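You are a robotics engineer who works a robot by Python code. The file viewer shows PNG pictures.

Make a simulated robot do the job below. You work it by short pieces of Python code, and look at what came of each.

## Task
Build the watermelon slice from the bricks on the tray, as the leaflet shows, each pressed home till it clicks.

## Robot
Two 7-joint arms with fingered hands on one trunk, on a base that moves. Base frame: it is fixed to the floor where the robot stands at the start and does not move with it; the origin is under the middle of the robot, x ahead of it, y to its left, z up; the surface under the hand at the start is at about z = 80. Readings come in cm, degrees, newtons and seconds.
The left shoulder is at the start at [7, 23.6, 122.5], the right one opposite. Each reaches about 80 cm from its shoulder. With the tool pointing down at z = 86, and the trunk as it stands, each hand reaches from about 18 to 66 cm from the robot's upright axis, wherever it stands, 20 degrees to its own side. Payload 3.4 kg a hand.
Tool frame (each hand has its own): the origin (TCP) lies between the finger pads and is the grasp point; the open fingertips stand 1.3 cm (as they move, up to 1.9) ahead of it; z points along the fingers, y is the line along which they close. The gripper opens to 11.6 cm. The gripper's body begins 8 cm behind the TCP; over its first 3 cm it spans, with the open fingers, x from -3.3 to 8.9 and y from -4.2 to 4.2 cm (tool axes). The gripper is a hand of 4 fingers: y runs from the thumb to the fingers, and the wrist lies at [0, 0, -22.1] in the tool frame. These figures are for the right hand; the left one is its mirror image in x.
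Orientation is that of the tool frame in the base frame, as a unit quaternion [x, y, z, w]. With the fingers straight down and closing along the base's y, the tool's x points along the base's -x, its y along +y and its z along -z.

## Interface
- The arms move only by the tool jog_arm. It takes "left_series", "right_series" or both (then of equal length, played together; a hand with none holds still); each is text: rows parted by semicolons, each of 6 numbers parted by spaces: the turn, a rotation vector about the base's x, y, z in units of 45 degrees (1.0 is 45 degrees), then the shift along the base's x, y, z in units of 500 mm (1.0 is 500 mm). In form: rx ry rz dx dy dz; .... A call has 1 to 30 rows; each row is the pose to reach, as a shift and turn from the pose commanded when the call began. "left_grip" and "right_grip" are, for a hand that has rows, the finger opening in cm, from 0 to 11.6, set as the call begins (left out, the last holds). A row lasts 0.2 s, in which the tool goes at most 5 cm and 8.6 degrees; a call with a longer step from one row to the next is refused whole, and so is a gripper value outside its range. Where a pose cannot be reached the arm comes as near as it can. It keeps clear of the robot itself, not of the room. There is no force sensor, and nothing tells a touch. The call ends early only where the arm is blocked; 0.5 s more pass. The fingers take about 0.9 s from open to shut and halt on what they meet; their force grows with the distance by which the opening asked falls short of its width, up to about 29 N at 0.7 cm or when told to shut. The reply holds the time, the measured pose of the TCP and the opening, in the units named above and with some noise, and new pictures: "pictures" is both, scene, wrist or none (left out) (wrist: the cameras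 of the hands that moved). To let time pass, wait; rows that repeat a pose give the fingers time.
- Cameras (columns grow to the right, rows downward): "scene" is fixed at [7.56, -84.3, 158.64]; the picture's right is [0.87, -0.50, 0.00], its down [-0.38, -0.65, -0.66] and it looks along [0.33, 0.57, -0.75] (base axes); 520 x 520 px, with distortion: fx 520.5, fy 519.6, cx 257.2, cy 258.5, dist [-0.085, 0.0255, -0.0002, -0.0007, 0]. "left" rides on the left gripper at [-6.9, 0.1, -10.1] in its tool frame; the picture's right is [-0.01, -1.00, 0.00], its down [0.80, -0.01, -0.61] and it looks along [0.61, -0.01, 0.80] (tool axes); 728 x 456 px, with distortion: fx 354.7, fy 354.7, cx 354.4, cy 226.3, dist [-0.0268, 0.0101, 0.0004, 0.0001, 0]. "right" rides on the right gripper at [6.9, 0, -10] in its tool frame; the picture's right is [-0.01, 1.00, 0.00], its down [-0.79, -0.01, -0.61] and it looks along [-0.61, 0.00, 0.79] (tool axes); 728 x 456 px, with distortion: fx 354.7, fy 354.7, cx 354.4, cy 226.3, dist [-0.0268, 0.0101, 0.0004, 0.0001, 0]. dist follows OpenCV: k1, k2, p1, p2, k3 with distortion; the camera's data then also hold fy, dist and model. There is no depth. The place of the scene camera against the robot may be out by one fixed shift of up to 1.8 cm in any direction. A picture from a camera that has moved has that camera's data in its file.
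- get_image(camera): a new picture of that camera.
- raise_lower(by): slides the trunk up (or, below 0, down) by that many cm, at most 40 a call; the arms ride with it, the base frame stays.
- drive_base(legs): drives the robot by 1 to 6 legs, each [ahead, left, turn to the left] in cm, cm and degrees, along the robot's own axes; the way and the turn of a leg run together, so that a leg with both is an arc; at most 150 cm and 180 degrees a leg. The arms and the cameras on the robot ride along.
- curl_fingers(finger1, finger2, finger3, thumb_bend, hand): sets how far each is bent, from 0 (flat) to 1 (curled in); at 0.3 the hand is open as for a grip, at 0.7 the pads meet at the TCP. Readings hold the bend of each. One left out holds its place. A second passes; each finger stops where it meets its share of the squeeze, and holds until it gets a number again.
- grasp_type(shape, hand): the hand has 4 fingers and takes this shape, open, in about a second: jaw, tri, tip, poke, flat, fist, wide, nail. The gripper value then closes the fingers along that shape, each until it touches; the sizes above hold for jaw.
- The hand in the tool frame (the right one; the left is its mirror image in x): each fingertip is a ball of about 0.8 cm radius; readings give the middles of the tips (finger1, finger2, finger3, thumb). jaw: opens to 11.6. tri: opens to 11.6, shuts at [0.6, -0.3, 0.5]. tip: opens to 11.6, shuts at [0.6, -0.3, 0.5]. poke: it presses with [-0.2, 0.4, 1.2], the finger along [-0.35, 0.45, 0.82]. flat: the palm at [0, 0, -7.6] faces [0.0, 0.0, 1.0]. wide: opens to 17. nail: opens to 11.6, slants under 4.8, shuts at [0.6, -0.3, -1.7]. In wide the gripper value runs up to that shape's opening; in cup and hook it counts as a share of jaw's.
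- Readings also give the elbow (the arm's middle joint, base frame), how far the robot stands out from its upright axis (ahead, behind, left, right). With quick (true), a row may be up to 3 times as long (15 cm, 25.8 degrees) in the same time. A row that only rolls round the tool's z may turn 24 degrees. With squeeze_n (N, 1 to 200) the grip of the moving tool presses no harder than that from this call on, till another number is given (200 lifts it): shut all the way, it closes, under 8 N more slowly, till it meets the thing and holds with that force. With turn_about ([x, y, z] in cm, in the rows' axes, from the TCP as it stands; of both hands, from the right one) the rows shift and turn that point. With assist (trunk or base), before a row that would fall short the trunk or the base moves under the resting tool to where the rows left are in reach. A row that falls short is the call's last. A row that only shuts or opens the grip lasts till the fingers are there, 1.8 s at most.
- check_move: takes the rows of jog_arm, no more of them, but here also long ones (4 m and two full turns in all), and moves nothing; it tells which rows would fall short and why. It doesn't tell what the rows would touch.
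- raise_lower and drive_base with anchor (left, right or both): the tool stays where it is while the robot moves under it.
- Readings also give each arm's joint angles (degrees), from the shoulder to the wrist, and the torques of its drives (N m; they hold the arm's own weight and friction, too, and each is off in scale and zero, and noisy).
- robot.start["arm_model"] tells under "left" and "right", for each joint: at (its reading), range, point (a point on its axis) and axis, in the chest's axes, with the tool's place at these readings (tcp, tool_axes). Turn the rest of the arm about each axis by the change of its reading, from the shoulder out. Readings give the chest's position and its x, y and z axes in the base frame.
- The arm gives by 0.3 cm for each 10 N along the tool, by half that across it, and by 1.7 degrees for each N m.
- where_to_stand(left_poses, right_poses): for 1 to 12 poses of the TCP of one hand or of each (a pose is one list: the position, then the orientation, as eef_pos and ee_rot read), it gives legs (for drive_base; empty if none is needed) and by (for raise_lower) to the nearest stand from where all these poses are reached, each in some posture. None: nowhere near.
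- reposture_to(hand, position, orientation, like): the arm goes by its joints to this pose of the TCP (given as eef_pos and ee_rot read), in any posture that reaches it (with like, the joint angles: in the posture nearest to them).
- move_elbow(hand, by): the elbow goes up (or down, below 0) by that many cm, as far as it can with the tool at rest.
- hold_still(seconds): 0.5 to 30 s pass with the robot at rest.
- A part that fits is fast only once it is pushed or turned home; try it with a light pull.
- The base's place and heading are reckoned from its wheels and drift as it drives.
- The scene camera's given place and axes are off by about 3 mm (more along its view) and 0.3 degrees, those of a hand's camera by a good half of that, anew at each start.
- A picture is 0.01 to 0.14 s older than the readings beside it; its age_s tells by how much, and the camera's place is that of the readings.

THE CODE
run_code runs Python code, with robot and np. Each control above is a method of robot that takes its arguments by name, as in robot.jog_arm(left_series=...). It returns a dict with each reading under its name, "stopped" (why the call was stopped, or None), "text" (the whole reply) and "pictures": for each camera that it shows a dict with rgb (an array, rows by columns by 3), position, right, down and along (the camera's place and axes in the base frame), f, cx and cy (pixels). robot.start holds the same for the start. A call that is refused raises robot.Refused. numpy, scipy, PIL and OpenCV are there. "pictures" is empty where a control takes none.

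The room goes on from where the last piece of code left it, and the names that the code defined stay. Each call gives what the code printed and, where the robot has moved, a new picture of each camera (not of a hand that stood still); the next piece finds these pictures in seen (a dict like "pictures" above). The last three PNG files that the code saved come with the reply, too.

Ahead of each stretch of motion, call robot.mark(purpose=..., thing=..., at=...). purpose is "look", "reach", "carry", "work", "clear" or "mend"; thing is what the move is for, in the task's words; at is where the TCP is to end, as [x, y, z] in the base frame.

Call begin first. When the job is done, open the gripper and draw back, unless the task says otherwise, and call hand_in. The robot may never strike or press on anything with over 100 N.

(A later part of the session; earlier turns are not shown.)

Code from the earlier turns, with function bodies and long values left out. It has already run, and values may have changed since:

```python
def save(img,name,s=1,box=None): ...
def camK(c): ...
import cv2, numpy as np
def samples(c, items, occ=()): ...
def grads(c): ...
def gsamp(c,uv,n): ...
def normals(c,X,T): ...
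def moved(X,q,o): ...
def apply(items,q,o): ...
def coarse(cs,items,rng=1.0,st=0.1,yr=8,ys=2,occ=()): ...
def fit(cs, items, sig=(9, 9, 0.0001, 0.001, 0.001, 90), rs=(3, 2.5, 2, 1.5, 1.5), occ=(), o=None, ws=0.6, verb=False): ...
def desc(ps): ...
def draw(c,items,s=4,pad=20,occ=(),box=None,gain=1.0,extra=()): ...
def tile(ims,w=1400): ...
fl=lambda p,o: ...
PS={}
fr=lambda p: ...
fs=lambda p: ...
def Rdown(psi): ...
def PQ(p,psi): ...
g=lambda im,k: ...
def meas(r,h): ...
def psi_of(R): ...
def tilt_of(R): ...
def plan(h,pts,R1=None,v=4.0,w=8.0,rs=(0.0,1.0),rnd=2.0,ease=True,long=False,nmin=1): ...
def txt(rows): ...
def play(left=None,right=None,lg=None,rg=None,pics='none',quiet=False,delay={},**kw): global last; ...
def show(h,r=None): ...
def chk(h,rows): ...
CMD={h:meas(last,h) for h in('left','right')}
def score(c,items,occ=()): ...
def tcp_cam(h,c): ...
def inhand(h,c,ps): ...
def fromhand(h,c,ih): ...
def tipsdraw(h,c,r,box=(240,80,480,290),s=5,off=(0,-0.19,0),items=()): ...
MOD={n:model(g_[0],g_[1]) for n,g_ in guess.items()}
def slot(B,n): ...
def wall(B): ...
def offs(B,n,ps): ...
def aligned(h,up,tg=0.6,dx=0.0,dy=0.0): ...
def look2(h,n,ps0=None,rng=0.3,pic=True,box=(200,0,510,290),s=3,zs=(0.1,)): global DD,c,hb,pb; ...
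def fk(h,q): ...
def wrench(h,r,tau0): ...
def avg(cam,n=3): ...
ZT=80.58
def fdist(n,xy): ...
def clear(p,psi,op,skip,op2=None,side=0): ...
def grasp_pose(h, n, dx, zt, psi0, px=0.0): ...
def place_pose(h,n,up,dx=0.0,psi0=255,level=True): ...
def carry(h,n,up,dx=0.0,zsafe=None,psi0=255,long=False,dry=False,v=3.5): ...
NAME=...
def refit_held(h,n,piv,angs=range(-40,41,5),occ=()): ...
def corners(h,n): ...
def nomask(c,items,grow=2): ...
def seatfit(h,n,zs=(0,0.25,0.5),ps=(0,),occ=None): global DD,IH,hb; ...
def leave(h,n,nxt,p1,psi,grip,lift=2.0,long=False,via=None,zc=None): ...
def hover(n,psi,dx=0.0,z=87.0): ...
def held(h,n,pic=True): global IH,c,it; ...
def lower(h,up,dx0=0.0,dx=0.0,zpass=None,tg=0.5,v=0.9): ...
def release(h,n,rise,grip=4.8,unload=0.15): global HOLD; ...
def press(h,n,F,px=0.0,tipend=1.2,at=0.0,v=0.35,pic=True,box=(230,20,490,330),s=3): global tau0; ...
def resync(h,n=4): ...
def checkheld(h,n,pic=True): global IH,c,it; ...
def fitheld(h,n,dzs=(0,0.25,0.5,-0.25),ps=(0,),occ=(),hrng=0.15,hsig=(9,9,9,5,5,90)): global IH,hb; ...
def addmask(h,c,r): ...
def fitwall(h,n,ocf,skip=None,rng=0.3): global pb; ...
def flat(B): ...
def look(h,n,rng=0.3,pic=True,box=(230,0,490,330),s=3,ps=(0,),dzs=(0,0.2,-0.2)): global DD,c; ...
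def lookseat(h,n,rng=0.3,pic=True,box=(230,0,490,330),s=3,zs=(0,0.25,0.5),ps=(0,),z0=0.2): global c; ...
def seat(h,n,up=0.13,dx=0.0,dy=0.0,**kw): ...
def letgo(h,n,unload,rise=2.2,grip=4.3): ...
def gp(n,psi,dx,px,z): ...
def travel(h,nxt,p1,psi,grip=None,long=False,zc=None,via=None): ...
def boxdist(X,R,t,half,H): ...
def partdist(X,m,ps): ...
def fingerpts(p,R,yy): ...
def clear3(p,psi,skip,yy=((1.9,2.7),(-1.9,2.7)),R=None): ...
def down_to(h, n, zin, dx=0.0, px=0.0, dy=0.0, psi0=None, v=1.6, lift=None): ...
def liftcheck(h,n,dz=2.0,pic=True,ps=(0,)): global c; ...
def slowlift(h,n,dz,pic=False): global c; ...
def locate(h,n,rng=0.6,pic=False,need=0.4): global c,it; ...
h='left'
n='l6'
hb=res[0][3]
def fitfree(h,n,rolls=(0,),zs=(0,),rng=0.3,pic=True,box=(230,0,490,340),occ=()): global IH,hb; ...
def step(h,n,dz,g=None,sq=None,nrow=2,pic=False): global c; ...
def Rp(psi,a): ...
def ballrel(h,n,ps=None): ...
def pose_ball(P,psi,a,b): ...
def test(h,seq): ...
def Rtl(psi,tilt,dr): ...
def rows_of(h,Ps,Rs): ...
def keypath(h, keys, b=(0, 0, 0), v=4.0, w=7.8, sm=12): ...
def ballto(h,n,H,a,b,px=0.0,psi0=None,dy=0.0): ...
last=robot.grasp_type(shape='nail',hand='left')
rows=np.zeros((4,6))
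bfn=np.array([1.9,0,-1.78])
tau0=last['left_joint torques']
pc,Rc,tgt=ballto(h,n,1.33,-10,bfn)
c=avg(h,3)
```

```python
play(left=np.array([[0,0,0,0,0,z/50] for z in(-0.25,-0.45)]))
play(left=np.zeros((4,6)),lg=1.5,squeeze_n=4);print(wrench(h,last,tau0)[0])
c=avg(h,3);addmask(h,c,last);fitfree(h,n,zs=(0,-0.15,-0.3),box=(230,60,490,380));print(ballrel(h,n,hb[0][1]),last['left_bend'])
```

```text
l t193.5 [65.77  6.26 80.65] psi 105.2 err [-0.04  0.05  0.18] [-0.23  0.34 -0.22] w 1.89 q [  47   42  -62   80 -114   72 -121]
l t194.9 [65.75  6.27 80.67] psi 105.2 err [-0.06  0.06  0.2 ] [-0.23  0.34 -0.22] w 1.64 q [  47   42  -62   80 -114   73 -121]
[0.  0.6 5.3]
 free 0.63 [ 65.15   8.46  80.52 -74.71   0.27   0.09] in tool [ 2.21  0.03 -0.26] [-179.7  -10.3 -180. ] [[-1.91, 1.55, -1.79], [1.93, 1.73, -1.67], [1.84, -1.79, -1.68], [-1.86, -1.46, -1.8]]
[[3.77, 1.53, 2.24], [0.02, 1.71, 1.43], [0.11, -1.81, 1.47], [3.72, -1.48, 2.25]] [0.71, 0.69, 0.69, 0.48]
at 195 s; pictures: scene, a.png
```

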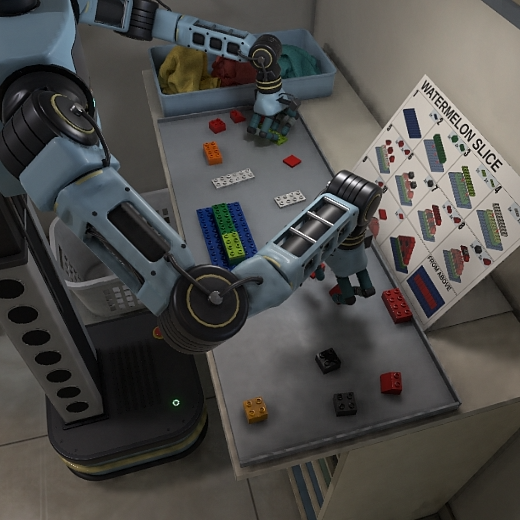

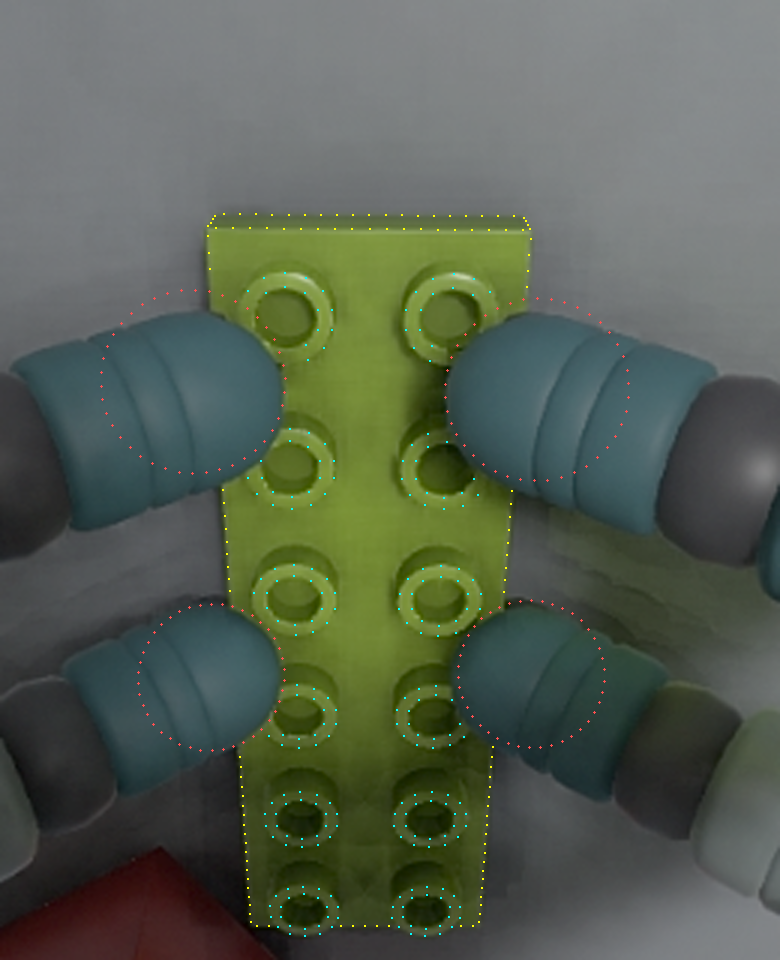

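```python
def probe(h,n,dz,pic=False,nrow=2):
    global c
    play(**{h:np.array([[0,0,0,0,0,z/50] for z in np.linspace(0,dz,nrow+1)[1:]])},quiet=True)
    c=avg(h,3);addmask(h,c,last);fitfree(h,n,zs=(0,dz*0.5,dz),pic=pic,box=(230,60,490,380));print('   t',last['time_s'],'F',wrench(h,last,tau0)[0],ballrel(h,n,hb[0][1]),last[h+'_gripper_width'])
probe(h,n,0.2);probe(h,n,0.15,pic=True)
```

```text
free 0.64 [ 65.09   8.5   80.53 -74.88   0.38  -0.11] in tool [ 2.21  0.04 -0.15] [-179.9  -10.4 -180. ] [[-1.91, 1.55, -1.79], [1.94, 1.8, -1.74], [1.98, -1.67, -1.69], [-1.86, -1.46, -1.8]]
   t 195.6 F [1.  0.3 2. ] [[3.76, 1.51, 2.35], [-0.02, 1.76, 1.61], [-0.05, -1.71, 1.56], [3.71, -1.5, 2.36]] 1.59
 free 0.64 [ 65.02   8.59  80.52 -74.72   0.31   0.24] in tool [2.24 0.02 0.03] [-179.7  -10.5 -179.9] [[-1.91, 1.55, -1.79], [1.97, 1.71, -1.66], [1.9, -1.76, -1.55], [-1.86, -1.46, -1.8]]
   t 196.5 F [-1.2  1.5  2.1] [[3.74, 1.55, 2.53], [-0.05, 1.7, 1.7], [0.05, -1.77, 1.62], [3.7, -1.46, 2.55]] 1.6
at 197 s; pictures: scene, a.png
```

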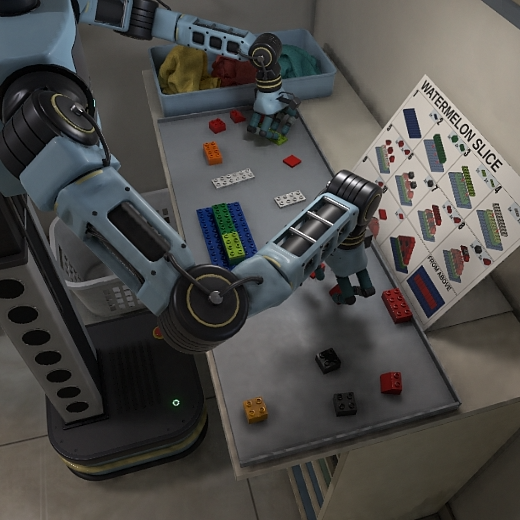

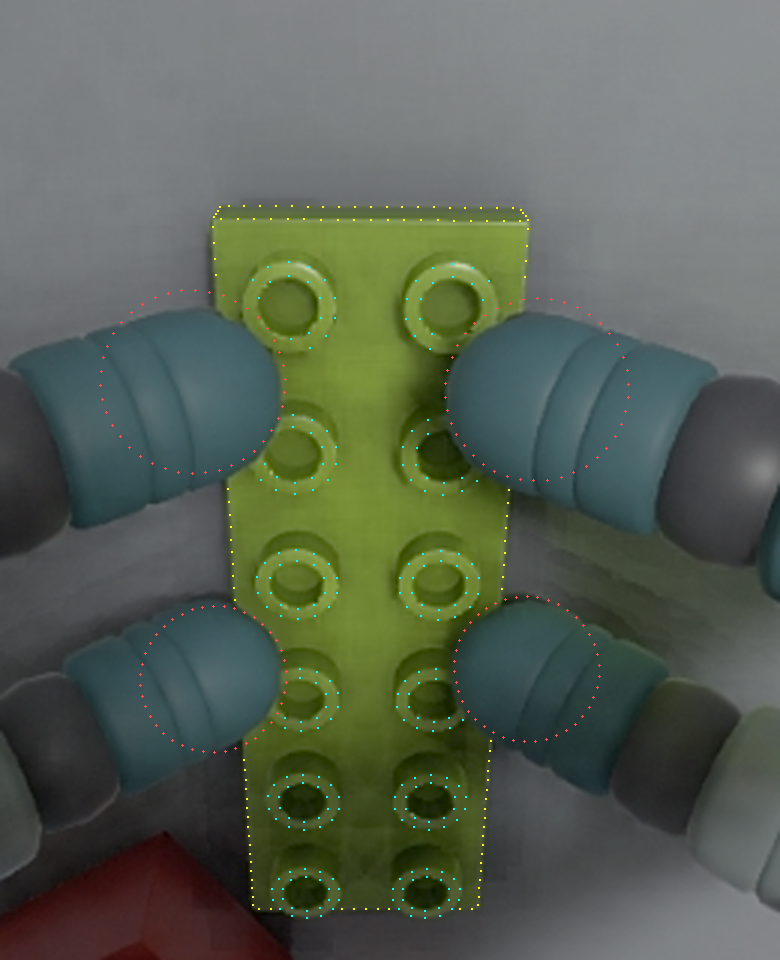

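```python
probe(h,n,0.12);probe(h,n,0.15,pic=True)
```

```text
free 0.64 [ 65.05   8.32  80.52 -74.67   0.27   0.09] in tool [2.29 0.05 0.09] [-179.8  -10.5  180. ] [[-1.91, 1.55, -1.79], [1.86, 1.79, -1.65], [1.91, -1.71, -1.58], [-1.86, -1.46, -1.8]]
   t 197.1 F [0.7 1.1 0.9] [[3.78, 1.51, 2.61], [0.1, 1.75, 1.78], [0.07, -1.75, 1.72], [3.73, -1.5, 2.62]] 1.59
 free 0.63 [ 65.1    8.4   80.57 -74.74   0.38  -0.23] in tool [2.33 0.05 0.15] [180.  -10.7 180. ] [[-1.91, 1.55, -1.79], [1.93, 1.67, -1.73], [1.84, -1.61, -1.77], [-1.86, -1.46, -1.8]]
   t 197.7 F [ 1.2 -0.1 -1. ] [[3.81, 1.5, 2.69], [0.04, 1.62, 1.92], [0.12, -1.66, 1.97], [3.75, -1.51, 2.69]] 1.5
at 198 s; pictures: scene, a.png
```

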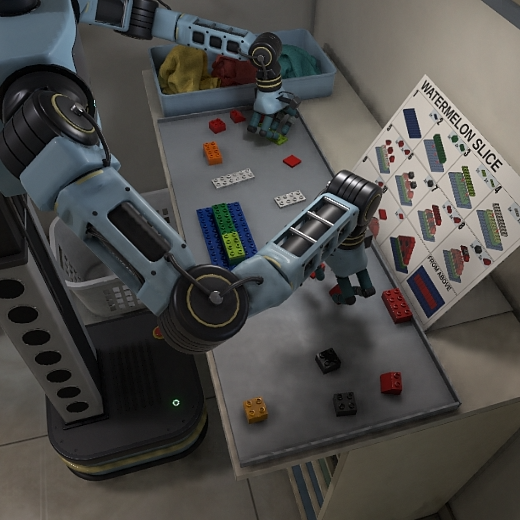

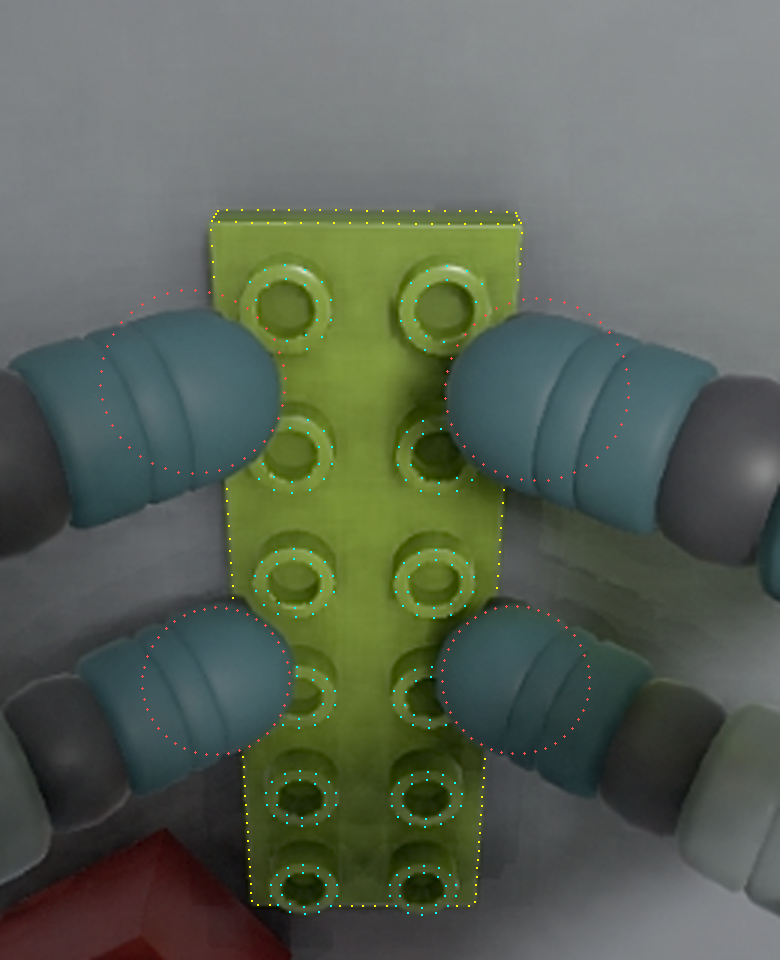

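```python
PS[n]=flat(hb[0][1])
pc,Rc,tgt=ballto(h,n,0.55,0,(0,0,0),px=-0.85)
robot.mark(purpose='mend',thing=NAME[n],at=(tgt-[0,0,1.1]).round(1).tolist())
play(left=plan(h,[CMD[h][0]+[0,0,0.3],pc],Rc,v=0.6,w=4,rs=(0.2,1),rnd=0.3),lg=3.1,squeeze_n=10)
locate(h,n);print(ballrel(h,n))
pc,Rc,tgt=ballto(h,n,-0.55,0,(0,0,0),px=-0.85);tau0=last['left_joint torques']
play(left=plan(h,[pc+[0,0,0.5],pc],Rc,v=0.5,rs=(0,0.5),rnd=0.2,ease=False))
locate(h,n);print(ballrel(h,n),wrench(h,last,tau0)[0]);IH=inhand(h,c,PS[n])
play(left=np.array([[0,0,0,0,0,z/50] for z in(-0.05,-0.1,-0.1)]),lg=2.05,squeeze_n=6);print(wrench(h,last,tau0)[0])
c=avg(h,3);addmask(h,c,last);fitfree(h,n,zs=(0,0.15),box=(230,60,490,380));print(ballrel(h,n,hb[0][1]),last['left_bend'])
```

```text
l t199.0 [65.47  7.5  81.12] psi 105.4 err [-0.01 -0.09  0.04] [-0.61  0.21  0.05] w 3.09 q [  52   39  -66   78 -118   82 -117]
l6 [ 65.09   8.4   80.58 -74.79] 0.6 in tool [ 0.89 -0.03  0.55] cam-cmd [-0.13 -0.04  0.04]
[[2.84, 2.5, 2.23], [-1.04, 2.45, 2.25], [-1.04, -2.34, 2.29], [2.78, -2.28, 2.38]]
l t200.1 [65.45  7.77 80.03] psi 105.4 err [0.01 0.15 0.04] [-0.69 -0.    0.01] w 3.09 q [  51   39  -66   76 -118   80 -118]
l6 [ 65.18   8.48  80.55 -74.69] 0.59 in tool [ 0.79 -0.01 -0.52] cam-cmd [-0.04  0.11  0.04]
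[[2.74, 2.47, 1.17], [-1.14, 2.42, 1.18], [-1.13, -2.37, 1.22], [2.69, -2.31, 1.31]] [0.6 1.  1.6]
l t201.9 [65.43  7.65 80.17] psi 105.4 err [-0.01  0.03  0.28] [-0.69 -0.    0.01] w 1.91 q [  51   39  -66   76 -118   80 -118]
[-1.2  0.5  7.9]
 free 0.59 [ 65.17   8.55  80.54 -74.61   0.28  -0.04] in tool [ 0.86  0.18 -0.3 ] [179.8  -0.4 179.9] [[-1.92, 1.55, -2.05], [1.84, 1.56, -1.97], [1.87, -1.69, -1.75], [-1.86, -1.75, -1.79]]
[[2.77, 1.36, 1.77], [-0.99, 1.37, 1.67], [-1.03, -1.88, 1.44], [2.7, -1.94, 1.5]] [0.71, 0.7, 0.7, 0.48]
at 202 s; pictures: scene, left, a.png
```

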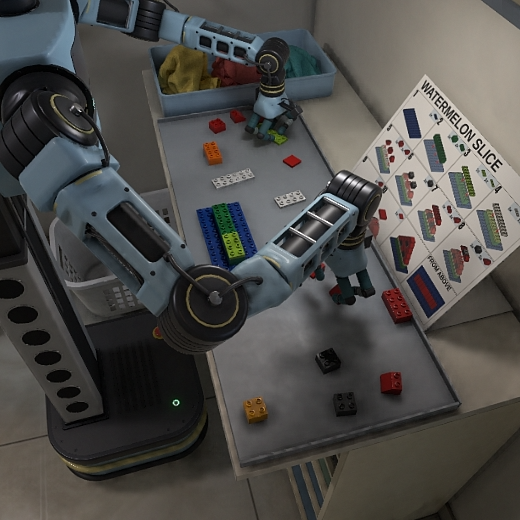

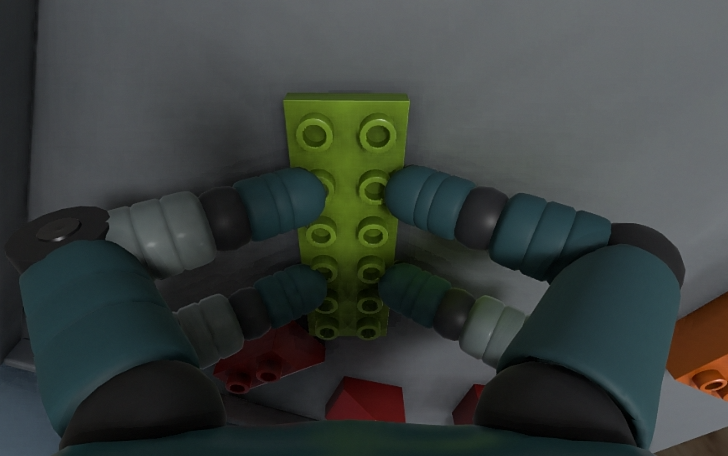

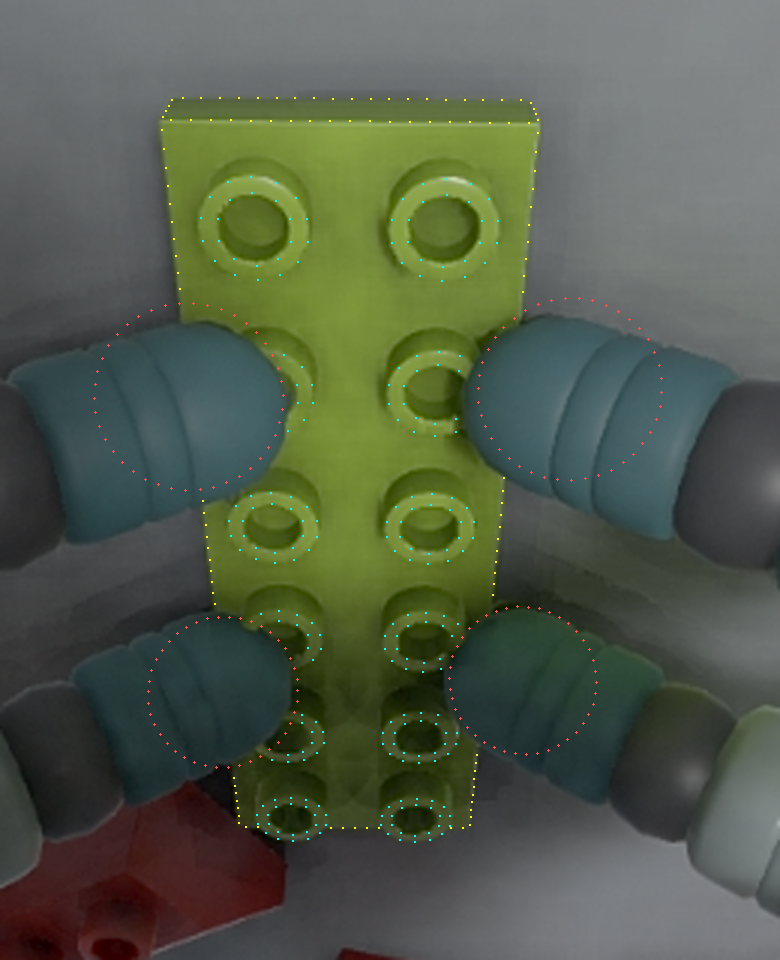

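```python
play(left=np.array([[0,0,0,0,0,z/50] for z in(0.25,0.5,0.5,0.5)]),lg=1.9,squeeze_n=1.5)
c=avg(h,3);addmask(h,c,last);fitfree(h,n,zs=(0,0.15,0.3),pic=False);print(wrench(h,last,tau0)[0],ballrel(h,n,hb[0][1]))
probe(h,n,0.2);probe(h,n,0.3,pic=True)
```

```text
l t203.2 [65.48  7.58 80.48] psi 105.4 err [ 0.04 -0.04  0.09] [-0.69 -0.    0.01] w 1.93 q [  51   39  -66   77 -118   81 -118]
 free 0.6 [ 65.19   8.5   80.45 -74.63   0.1   -0.16] in tool [ 0.9   0.07 -0.08] [179.6  -0.4 179.9] [[-1.89, 1.8, -1.82], [1.93, 1.74, -1.67], [1.96, -1.78, -1.7], [-1.86, -1.81, -1.69]]
[0.8 0.1 2.4] [[2.78, 1.71, 1.77], [-1.04, 1.66, 1.59], [-1.07, -1.86, 1.6], [2.75, -1.9, 1.62]]
 free 0.58 [ 65.17   8.57  80.51 -74.67   0.19   0.07] in tool [0.86 0.11 0.06] [179.9  -0.3 179.9] [[-1.91, 1.81, -1.66], [1.91, 1.66, -1.81], [1.92, -1.66, -1.71], [-1.91, -1.58, -1.69]]
   t 204.0 F [ 1.9 -0.5  0.6] [[2.76, 1.69, 1.74], [-1.06, 1.55, 1.87], [-1.07, -1.77, 1.77], [2.76, -1.7, 1.76]] 1.91
 free 0.6 [ 65.11   8.49  80.66 -74.74   0.27  -0.1 ] in tool [0.78 0.12 0.35] [179.7  -0.3 180. ] [[-1.91, 1.81, -1.66], [1.91, 1.66, -1.81], [1.92, -1.66, -1.71], [-1.91, -1.58, -1.69]]
   t 204.8 F [ 1.3 -0.5 -1.1] [[2.68, 1.68, 2.03], [-1.14, 1.53, 2.16], [-1.15, -1.79, 2.04], [2.68, -1.71, 2.04]] 1.93
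at 205 s; pictures: scene, left, a.png
```

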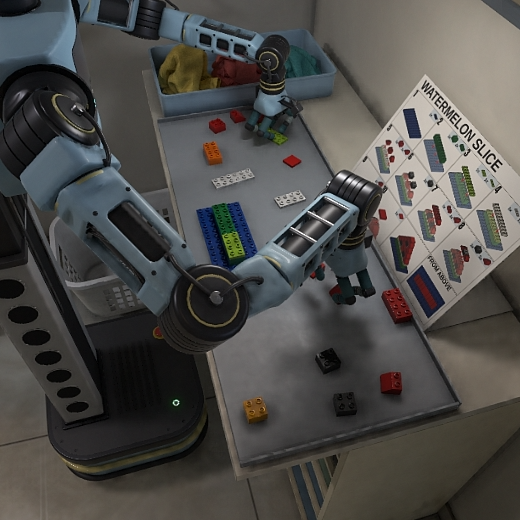

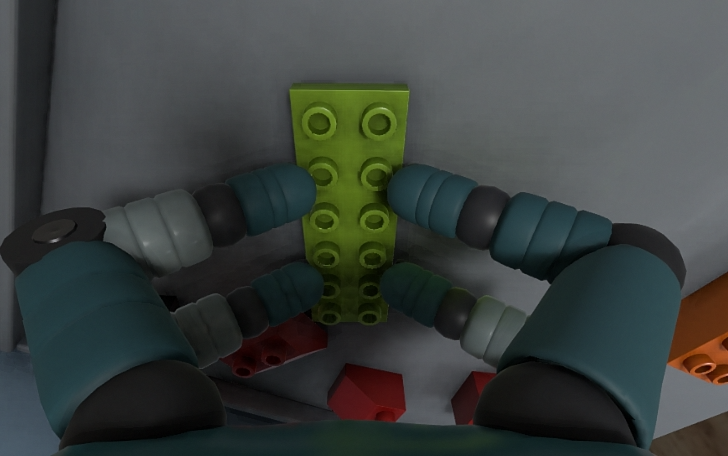

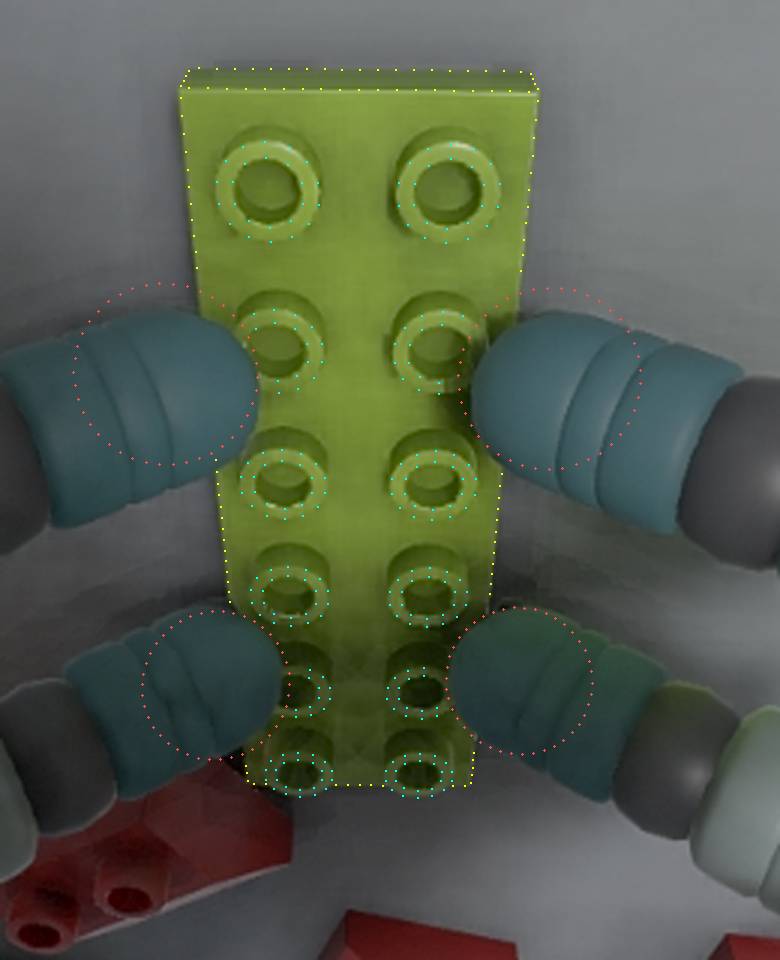

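```python
PS[n]=flat(hb[0][1]);R,t=PS[n];yw=desc(PS[n])[3]%360;psi=yw-90
for k in['s8','s7','k3']:
    Rk,tk=PS[k];cs=np.array([[a,b,0] for a in(-1.58,1.58) for b in(-1.58,1.58)])@Rk.T+tk
    print(k,((cs-t)@R)[:,:2].round(1).tolist())
goal=np.r_[t[:2],ZT+5.0]+Rdown(psi)@[1.9,0,0]
rows=plan(h,[CMD[h][0]+[0,0,3.5],goal],Rdown(psi),v=1.5,rs=(0.3,1.0),rnd=1.0);print(len(rows),chk(h,rows))
robot.mark(purpose='mend',thing=NAME[n],at=(goal-[0,0,3.6]).round(1).tolist())
play(left=rows,squeeze_n=10)
last=robot.grasp_type(shape='jaw',hand='left');show(h);print(last['left_fingertips'])
locate(h,n)
```

```text
s8 [[-5.4, 5.6], [-3.7, 2.9], [-8.1, 3.8], [-6.3, 1.2]]
s7 [[-10.1, -2.8], [-13.1, -1.8], [-9.1, 0.2], [-12.1, 1.2]]
k3 [[-3.3, 7.1], [-6.5, 7.3], [-3.2, 10.3], [-6.3, 10.5]]
13 every row is in reach
left fingertips at the last pose, as now bent (base frame): [[64.6, 10.2, 87.3], [61.0, 9.1, 87.4], [61.9, 5.9, 87.3], [65.6, 6.9, 87.3]]
l t207.8 [63.33  8.01 85.68] psi 195.2 err [0.05 0.02 0.1 ] [ 0.03 -0.23 -0.09] w 1.93 q [  45   42  -53   90 -122   92  -25]
l t208.7 [63.35  7.98 85.72] psi 195.1 err [ 0.07 -0.01  0.14] [ 0.03 -0.23 -0.2 ] w 11.27 q [  45   42  -53   90 -122   92  -25]
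[[-1.88, 6.28, 0.41], [1.91, 6.26, 0.47], [1.89, -6.31, 0.45], [-1.89, -6.52, 0.44]]
l6 [ 65.14   8.37  80.64 -74.68] 0.64 in tool [-1.74 -0.31  5.08] cam-cmd [0.09 0.21 0.14]
at 209 s; pictures: scene, left
```

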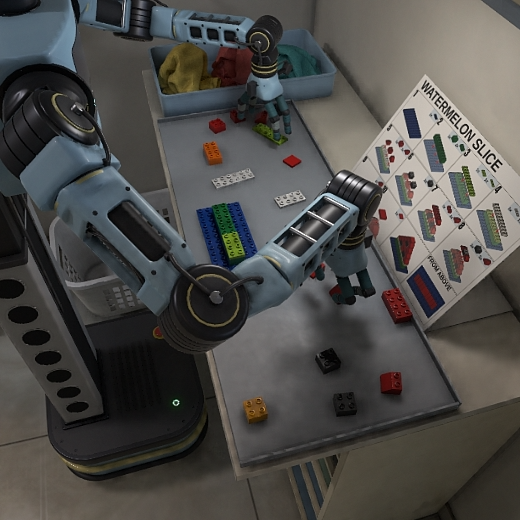

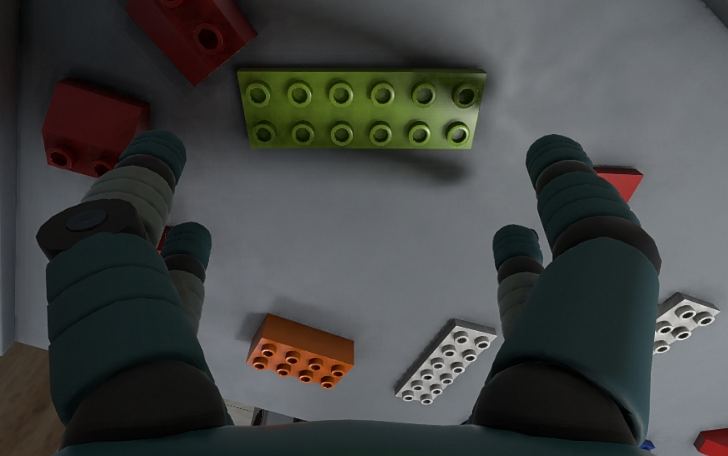

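```python
def ballto(h,n,H,a,b,px=0.0,psi0=None,dy=0.0,off=0):
    pt,Rt=tcp_cam(h,c);R,t=PS[n];y=desc(PS[n])[3]+off;per=90 if(MOD[n]['L']==2 and MOD[n]['kind']!='slope') else 180
    ps=psi_of(Rt) if psi0 is None else psi0;psi=y+per*np.round((ps-y)/per);Rg=Rp(psi,a)
    tgt=t+Rdown(psi)@[px,dy,-H]-Rg@np.array(b)
    return CMD[h][0]+tgt-pt,Rg@Rt.T@CMD[h][1],tgt
bn=np.array([-1.85,0,0.47])
pc,Rc,tgt=ballto(h,n,1.6,0,bn,off=90)
play(left=plan(h,[pc+[0,0,1.5],pc],Rc,v=1.0,rs=(0,0.5)),lg=10.5);tau0=last['left_joint torques']
locate(h,n);print(ballrel(h,n))
pc,Rc,tgt=ballto(h,n,0.8,0,bn,off=90)
play(left=plan(h,[pc+[0,0,0.5],pc],Rc,v=0.4,rs=(0,0.5),rnd=0.2,ease=False))
locate(h,n);print(ballrel(h,n),wrench(h,last,tau0)[0]);IH=inhand(h,c,PS[n])
save(tipsdraw(h,c,last,box=(60,40,660,340),s=2,off=(0,0,0),items=[(MOD[n],PS[n])]),'a.png')
```

```text
l t210.1 [63.32  7.63 82.55] psi 195.6 err [ 0.06 -0.03 -0.02] [-0.25  0.05  0.17] w 10.67 q [  42   40  -53   86 -124   89  -26]
l6 [ 65.17   8.25  80.55 -74.77] 0.58 in tool [-1.97 -0.07  1.94] cam-cmd [ 0.    0.13 -0.06]
[[-5.65, -0.11, 1.23], [-5.37, -3.89, 1.23], [5.39, -3.8, 1.21], [5.67, -0.05, 1.41]]
l t211.0 [63.31  7.53 82.05] psi 195.2 err [-0.07 -0.1   0.16] [-0.19 -0.12  0.09] w 10.57 q [  42   39  -54   86 -125   88  -26]
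l6 [ 65.23   8.19  80.57 -74.71] 0.59 in tool [-1.91  0.1   1.5 ] cam-cmd [ 0.02 -0.03  0.18]
[[-5.97, -0.04, 0.98], [-5.96, -3.84, 1.01], [6.21, -3.91, 0.95], [6.11, -0.11, 1.07]] [-1.2  0.7  4.1]
at 211 s; pictures: scene, left, a.png
```

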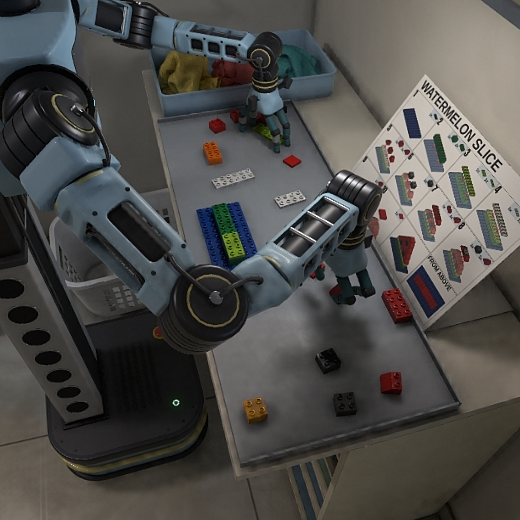

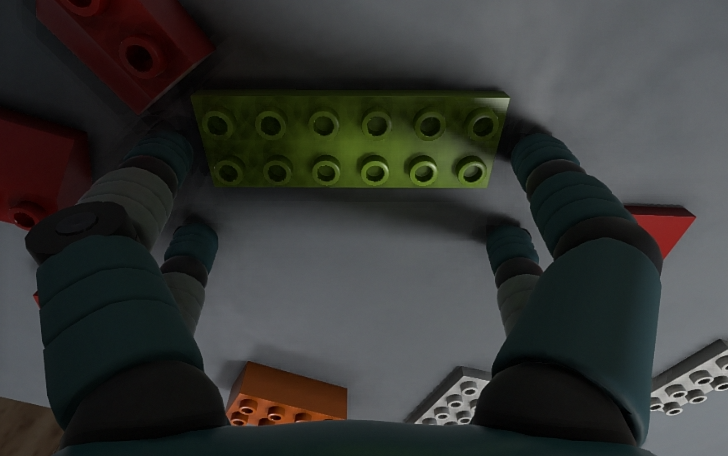

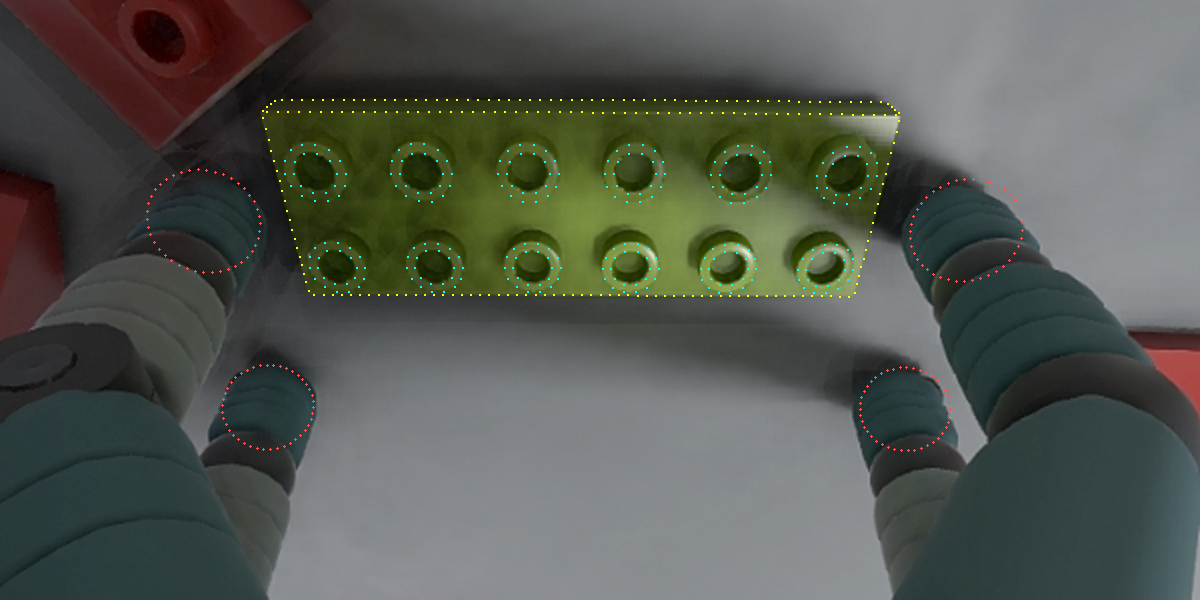

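```python
def probe(h,n,dz,pic=False,nrow=2,box=(60,40,660,340)):
    global c
    play(**{h:np.array([[0,0,0,0,0,z/50] for z in np.linspace(0,dz,nrow+1)[1:]])},quiet=True)
    c=avg(h,3);addmask(h,c,last);fitfree(h,n,zs=(0,dz*0.5,dz),pic=False);print('   t',last['time_s'],'F',wrench(h,last,tau0)[0],ballrel(h,n,hb[0][1]),last[h+'_gripper_width'])
    if pic: save(tipsdraw(h,c,last,box=box,s=2,off=(0,0,0),items=hb),'a.png')
play(left=np.zeros((2,6)),lg=9.0,squeeze_n=4)
c=avg(h,3);addmask(h,c,last);fitfree(h,n,zs=(0,0.15),pic=False);print(wrench(h,last,tau0)[0],ballrel(h,n,hb[0][1]))
robot.mark(purpose='carry',thing=NAME[n],at=(CMD[h][0]+[0,0,0.9]).round(1).tolist())
probe(h,n,0.9,nrow=3,pic=True)
```

```text
l t212.0 [63.29  7.5  82.07] psi 195.2 err [-0.09 -0.13  0.18] [-0.19 -0.12  0.09] w 9.06 q [  42   39  -54   86 -125   88  -26]
 free 0.55 [ 65.25   8.1   80.56 -74.65  -0.2   -0.62] in tool [-1.93  0.03  1.54] [179.3   0.3 -90.3] [[-1.83, 5.27, 0.51], [1.94, 5.07, 0.43], [1.9, -5.16, 0.46], [-1.85, -5.48, 0.5]]
[-1.3  0.4  5.7] [[-5.24, -0.09, 1.05], [-5.06, -3.86, 1.08], [5.17, -3.87, 1.01], [5.51, -0.12, 1.01]]
 free 0.58 [ 65.11   8.25  80.62 -74.71   0.02  -0.56] in tool [-1.89 -0.05  2.29] [179.4   0.2 -90.2] [[-1.82, 5.0, 0.53], [1.9, 5.15, 0.52], [1.9, -5.16, 0.46], [-1.91, -5.16, 0.49]]
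   t 213.2 F [-1.5  0.6 -0.4] [[-5.05, -0.07, 1.77], [-5.21, -3.79, 1.74], [5.1, -3.83, 1.77], [5.11, -0.02, 1.78]] 8.92
at 213 s; pictures: scene, left, a.png
```

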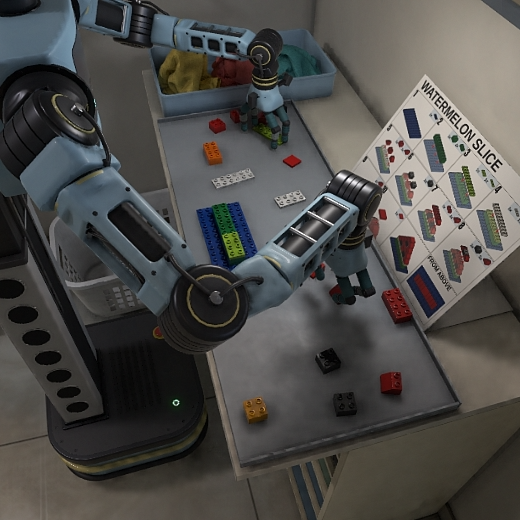

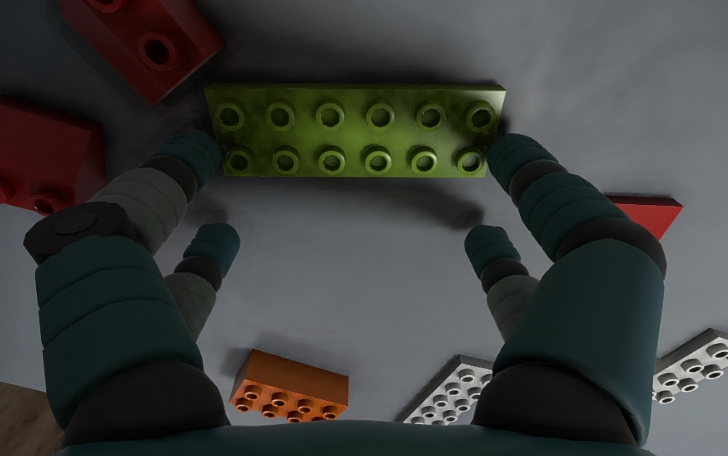

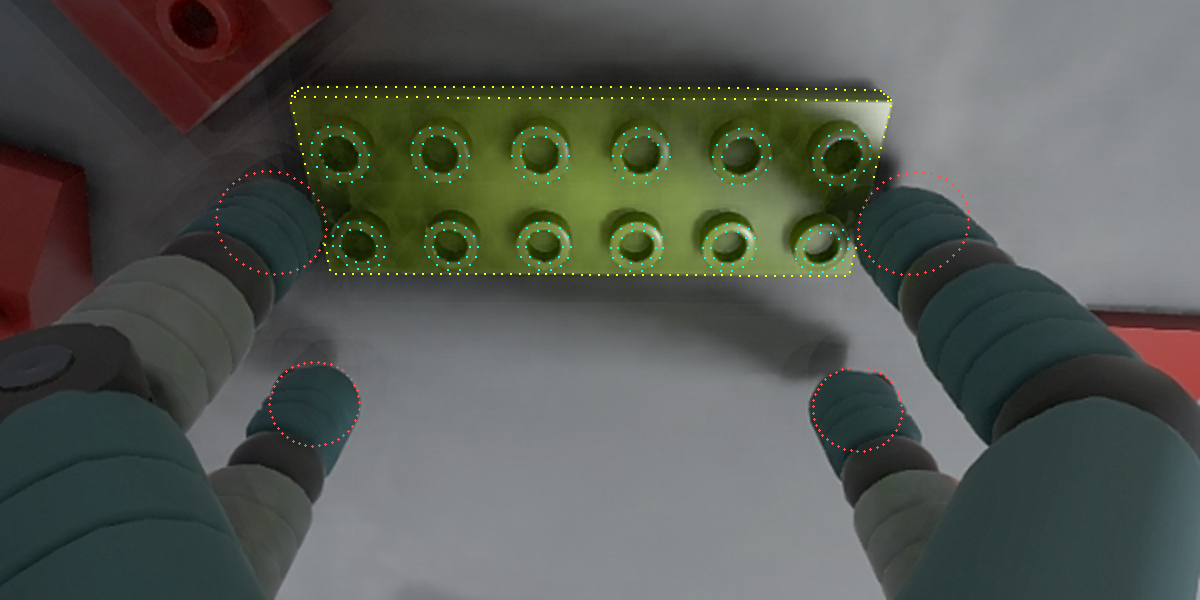

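```python
PS[n]=flat(hb[0][1]);R,t=PS[n];yw=desc(PS[n])[3]%360;psi=yw-180
goal=np.r_[t[:2],ZT+4.6]+Rdown(psi)@[-0.85,0,0]
robot.mark(purpose='mend',thing=NAME[n],at=(goal-[0,0,5]).round(1).tolist())
play(left=plan(h,[CMD[h][0]+[0,0,2.8]],v=1.5),squeeze_n=10,quiet=True)
last=robot.grasp_type(shape='nail',hand='left')
play(left=plan(h,[goal+[0,0,0.4],goal-[0,0,1.8]],Rdown(psi),v=1.5,rs=(0,0.75),rnd=1.0),lg=3.0)
locate(h,n);print(ballrel(h,n))
pc,Rc,tgt=ballto(h,n,0.4,0,(0,0,0),px=-0.85)
play(left=plan(h,[pc+[0,0,1.2],pc],Rc,v=1.0,rs=(0,0.5),rnd=0.5))
locate(h,n);print(ballrel(h,n))
pc,Rc,tgt=ballto(h,n,-0.47,0,(0,0,0),px=-0.85);tau0=last['left_joint torques']
play(left=plan(h,[pc+[0,0,0.45],pc],Rc,v=0.45,rs=(0,0.5),rnd=0.2,ease=False))
locate(h,n);print(ballrel(h,n),wrench(h,last,tau0)[0]);IH=inhand(h,c,PS[n])
save(tipsdraw(h,c,last,box=(230,60,490,380),s=3,off=(0,0,0),items=[(MOD[n],PS[n])]),'a.png')
```

```text
l t218.1 [65.43  7.39 83.39] psi 105.3 err [ 0.1  -0.04  0.01] [-0.13  0.39 -0.02] w 2.96 q [  53   40  -66   81 -116   84 -116]
l6 [ 65.18   8.46  80.5  -74.64] 0.68 in tool [0.84 0.24 2.83] cam-cmd [-0.16  0.15 -0.05]
[[2.75, 2.09, 4.59], [-0.99, 2.09, 4.5], [-1.13, -2.58, 4.58], [2.71, -2.6, 4.65]]
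l t219.2 [65.6   7.41 80.96] psi 105.4 err [ 0.04 -0.08  0.01] [-0.01  0.46  0.05] w 2.96 q [  51   38  -65   77 -118   82 -118]
l6 [ 65.19   8.35  80.58 -74.76] 0.6 in tool [0.91 0.06 0.37] cam-cmd [-0.18 -0.03  0.01]
[[2.81, 2.28, 2.13], [-0.93, 2.27, 2.03], [-1.06, -2.4, 2.12], [2.78, -2.41, 2.2]]
l t220.0 [65.64  7.43 80.06] psi 105.4 err [ 0.04 -0.13 -0.05] [-0.26  0.43  0.24] w 2.96 q [  50   38  -65   76 -119   81 -118]
l6 [ 65.19   8.34  80.72 -74.77] 0.59 in tool [ 0.81  0.02 -0.46] cam-cmd [-0.21 -0.01  0.15]
[[2.7, 2.31, 1.32], [-1.04, 2.3, 1.21], [-1.17, -2.37, 1.27], [2.67, -2.38, 1.37]] [-0.5 -0.1  0.4]
at 220 s; pictures: scene, left, a.png
```

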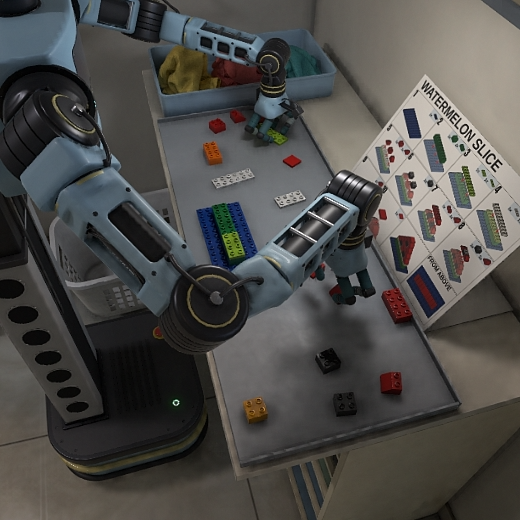

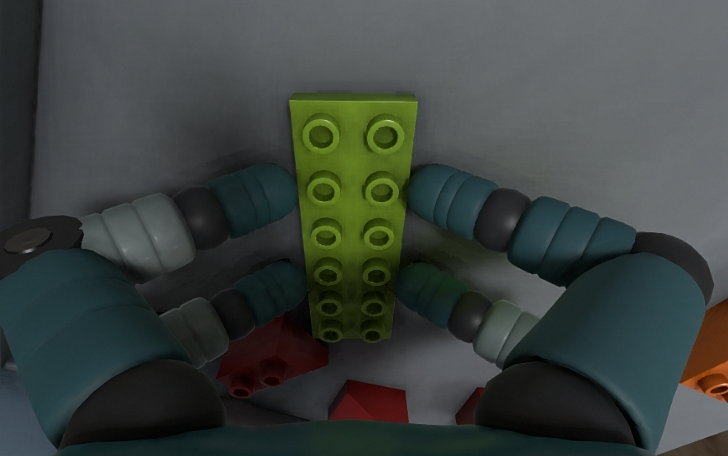

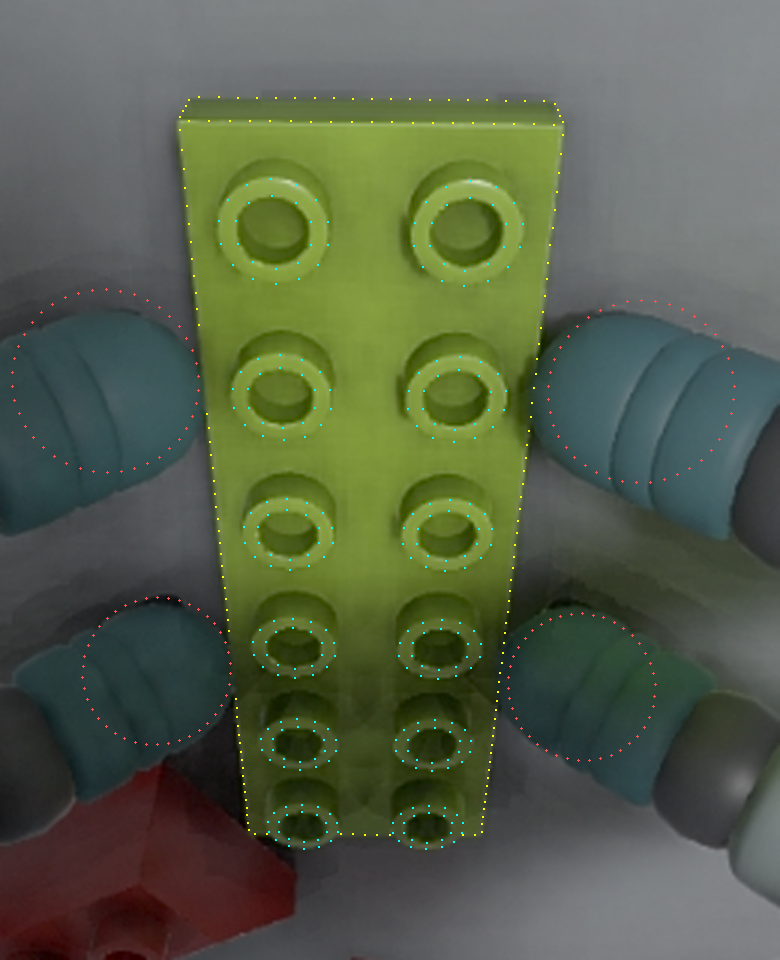

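```python
play(left=np.zeros((2,6)),lg=2.05,squeeze_n=2.5)
c=avg(h,3);addmask(h,c,last);fitfree(h,n,zs=(0,0.15),pic=False);print(wrench(h,last,tau0)[0],ballrel(h,n,hb[0][1]))
probe(h,n,0.3,pic=True,box=(200,60,520,380))
```

```text
l t221.4 [65.46  7.53 80.18] psi 105.4 err [-0.14 -0.03  0.07] [-0.4   0.25  0.17] w 2.21 q [  51   38  -65   76 -119   81 -118]
 free 0.58 [ 65.16   8.39  80.53 -74.58   0.17   0.  ] in tool [ 0.83  0.05 -0.29] [ 179.9   -0.4 -179.9] [[-1.89, 1.9, -1.75], [1.9, 1.96, -1.86], [1.82, -1.79, -1.82], [-1.94, -1.84, -1.83]]
[ 0.2 -0.4  3.3] [[2.71, 1.86, 1.49], [-1.08, 1.91, 1.57], [-0.99, -1.84, 1.52], [2.77, -1.88, 1.56]]
 free 0.58 [ 65.12   8.44  80.66 -73.71   0.32   0.26] in tool [ 0.79 -0.02 -0.08] [-179.9   -0.5  179.1] [[-1.9, 1.79, -1.94], [1.9, 1.72, -1.82], [1.85, -1.75, -1.9], [-1.9, -1.8, -1.84]]
   t 222.4 F [-1.  -0.6  1. ] [[2.71, 1.77, 1.88], [-1.09, 1.76, 1.72], [-1.1, -1.71, 1.81], [2.65, -1.82, 1.78]] 2.08
at 222 s; pictures: scene, left, a.png
```

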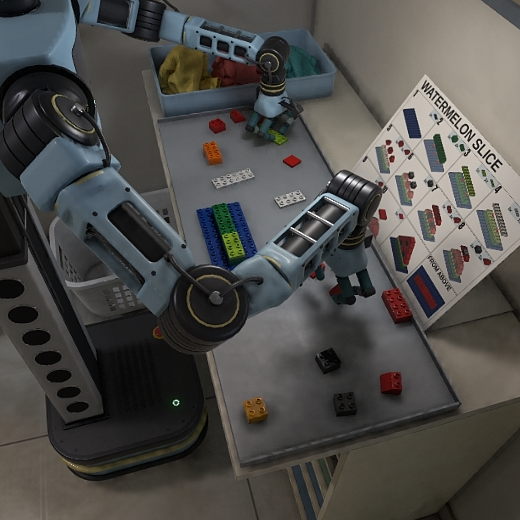

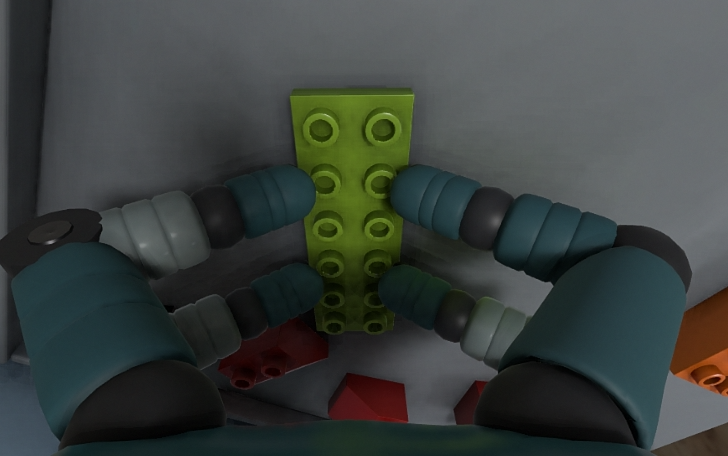

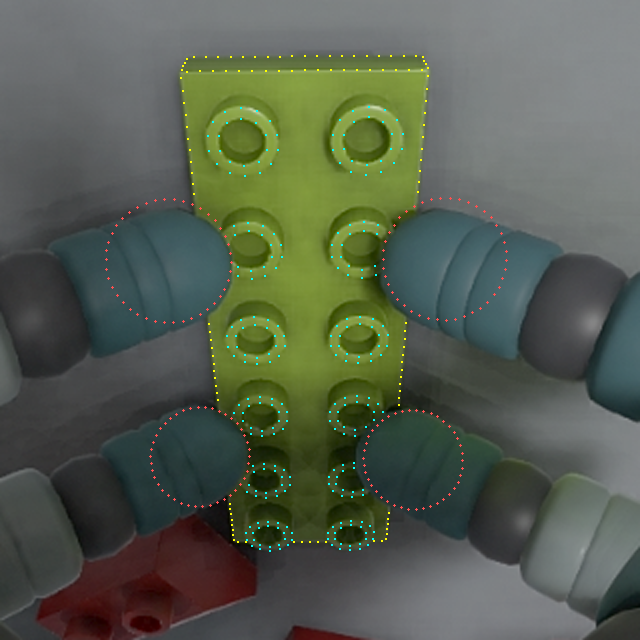

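```python
PS[n]=flat(hb[0][1])
pc,Rc,tgt=ballto(h,n,0.5,0,(0,0,0),px=0.0)
robot.mark(purpose='mend',thing=NAME[n],at=(tgt-[0,0,0.9]).round(1).tolist())
play(left=plan(h,[CMD[h][0]+[0,0,0.5],pc],Rc,v=0.5,rnd=0.3),lg=4.2,squeeze_n=10)
locate(h,n);print(ballrel(h,n));tau0=last['left_joint torques']
pc,Rc,tgt=ballto(h,n,-0.7,0,(0,0,0),px=0.0)
play(left=plan(h,[pc+[0,0,0.7],pc],Rc,v=0.5,rs=(0,0.5),rnd=0.2,ease=False))
locate(h,n);print(ballrel(h,n),wrench(h,last,tau0)[0]);IH=inhand(h,c,PS[n])
play(left=np.zeros((1,6)),lg=0,squeeze_n=5);print(wrench(h,last,tau0)[0],last['left_fingertips'])
robot.mark(purpose='carry',thing=NAME[n],at=(CMD[h][0]+[0,0,2]).round(1).tolist())
play(left=np.array([[0,0,0,0,0,z/50] for z in(0.5,1.2,2.0)]))
c=avg(h,3);addmask(h,c,last);fitfree(h,n,zs=(0,0.4,1.0,1.7),box=(230,20,490,340));print(wrench(h,last,tau0)[0],ballrel(h,n,hb[0][1]))
```

```text
l t223.6 [65.37  8.35 80.98] psi 105.8 err [ 0.    0.03 -0.01] [-0.56  0.03 -0.27] w 4.18 q [  50   40  -65   79 -118   82 -117]
l6 [ 65.17   8.34  80.62 -73.72] 0.63 in tool [-0.04 -0.09  0.42] cam-cmd [-0.12  0.08  0.05]
[[1.83, 2.82, 1.81], [-1.84, 2.79, 1.96], [-1.96, -2.56, 1.92], [1.81, -2.58, 1.93]]
l t224.5 [65.26  8.23 80.14] psi 106.4 err [-0.03 -0.03  0.27] [-0.24 -0.16 -0.17] w 4.15 q [  50   40  -66   78 -119   81 -117]
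l6 [ 65.1    8.45  80.55 -73.75] 0.62 in tool [ 0.06  0.04 -0.36] cam-cmd [-0.2   0.13  0.32]
[[1.91, 2.69, 1.05], [-1.76, 2.63, 1.21], [-1.84, -2.72, 1.13], [1.93, -2.71, 1.12]] [-0.7  1.9  8. ]
l t225.3 [65.21  8.33 80.01] psi 106.4 err [-0.08  0.07  0.14] [-0.24 -0.16 -0.17] w 2.52 q [  50   40  -66   77 -119   80 -117]
[-0.7  0.9  7.8] [[-1.87, 2.07, -1.7], [1.97, 2.07, -1.73], [1.85, -2.12, -1.67], [-1.91, -1.96, -1.7]]
l t226.5 [65.32  8.2  81.81] psi 106.4 err [ 0.03 -0.06 -0.06] [-0.27 -0.   -0.17] w 1.59 q [  51   41  -65   80 -118   83 -116]
 free 0.57 [ 64.98   8.33  82.01 -74.67  -0.24  -0.02] in tool [ 0.17 -0.07 -0.12] [ 179.6    0.4 -179. ] [[-1.88, 1.75, -1.73], [1.92, 1.62, -1.7], [1.89, -1.66, -1.77], [-1.86, -1.48, -1.83]]
[-1.3  0.8  1. ] [[2.03, 1.85, 1.61], [-1.77, 1.65, 1.6], [-1.68, -1.63, 1.65], [2.06, -1.38, 1.69]]
at 227 s; pictures: scene, left, a.png
```

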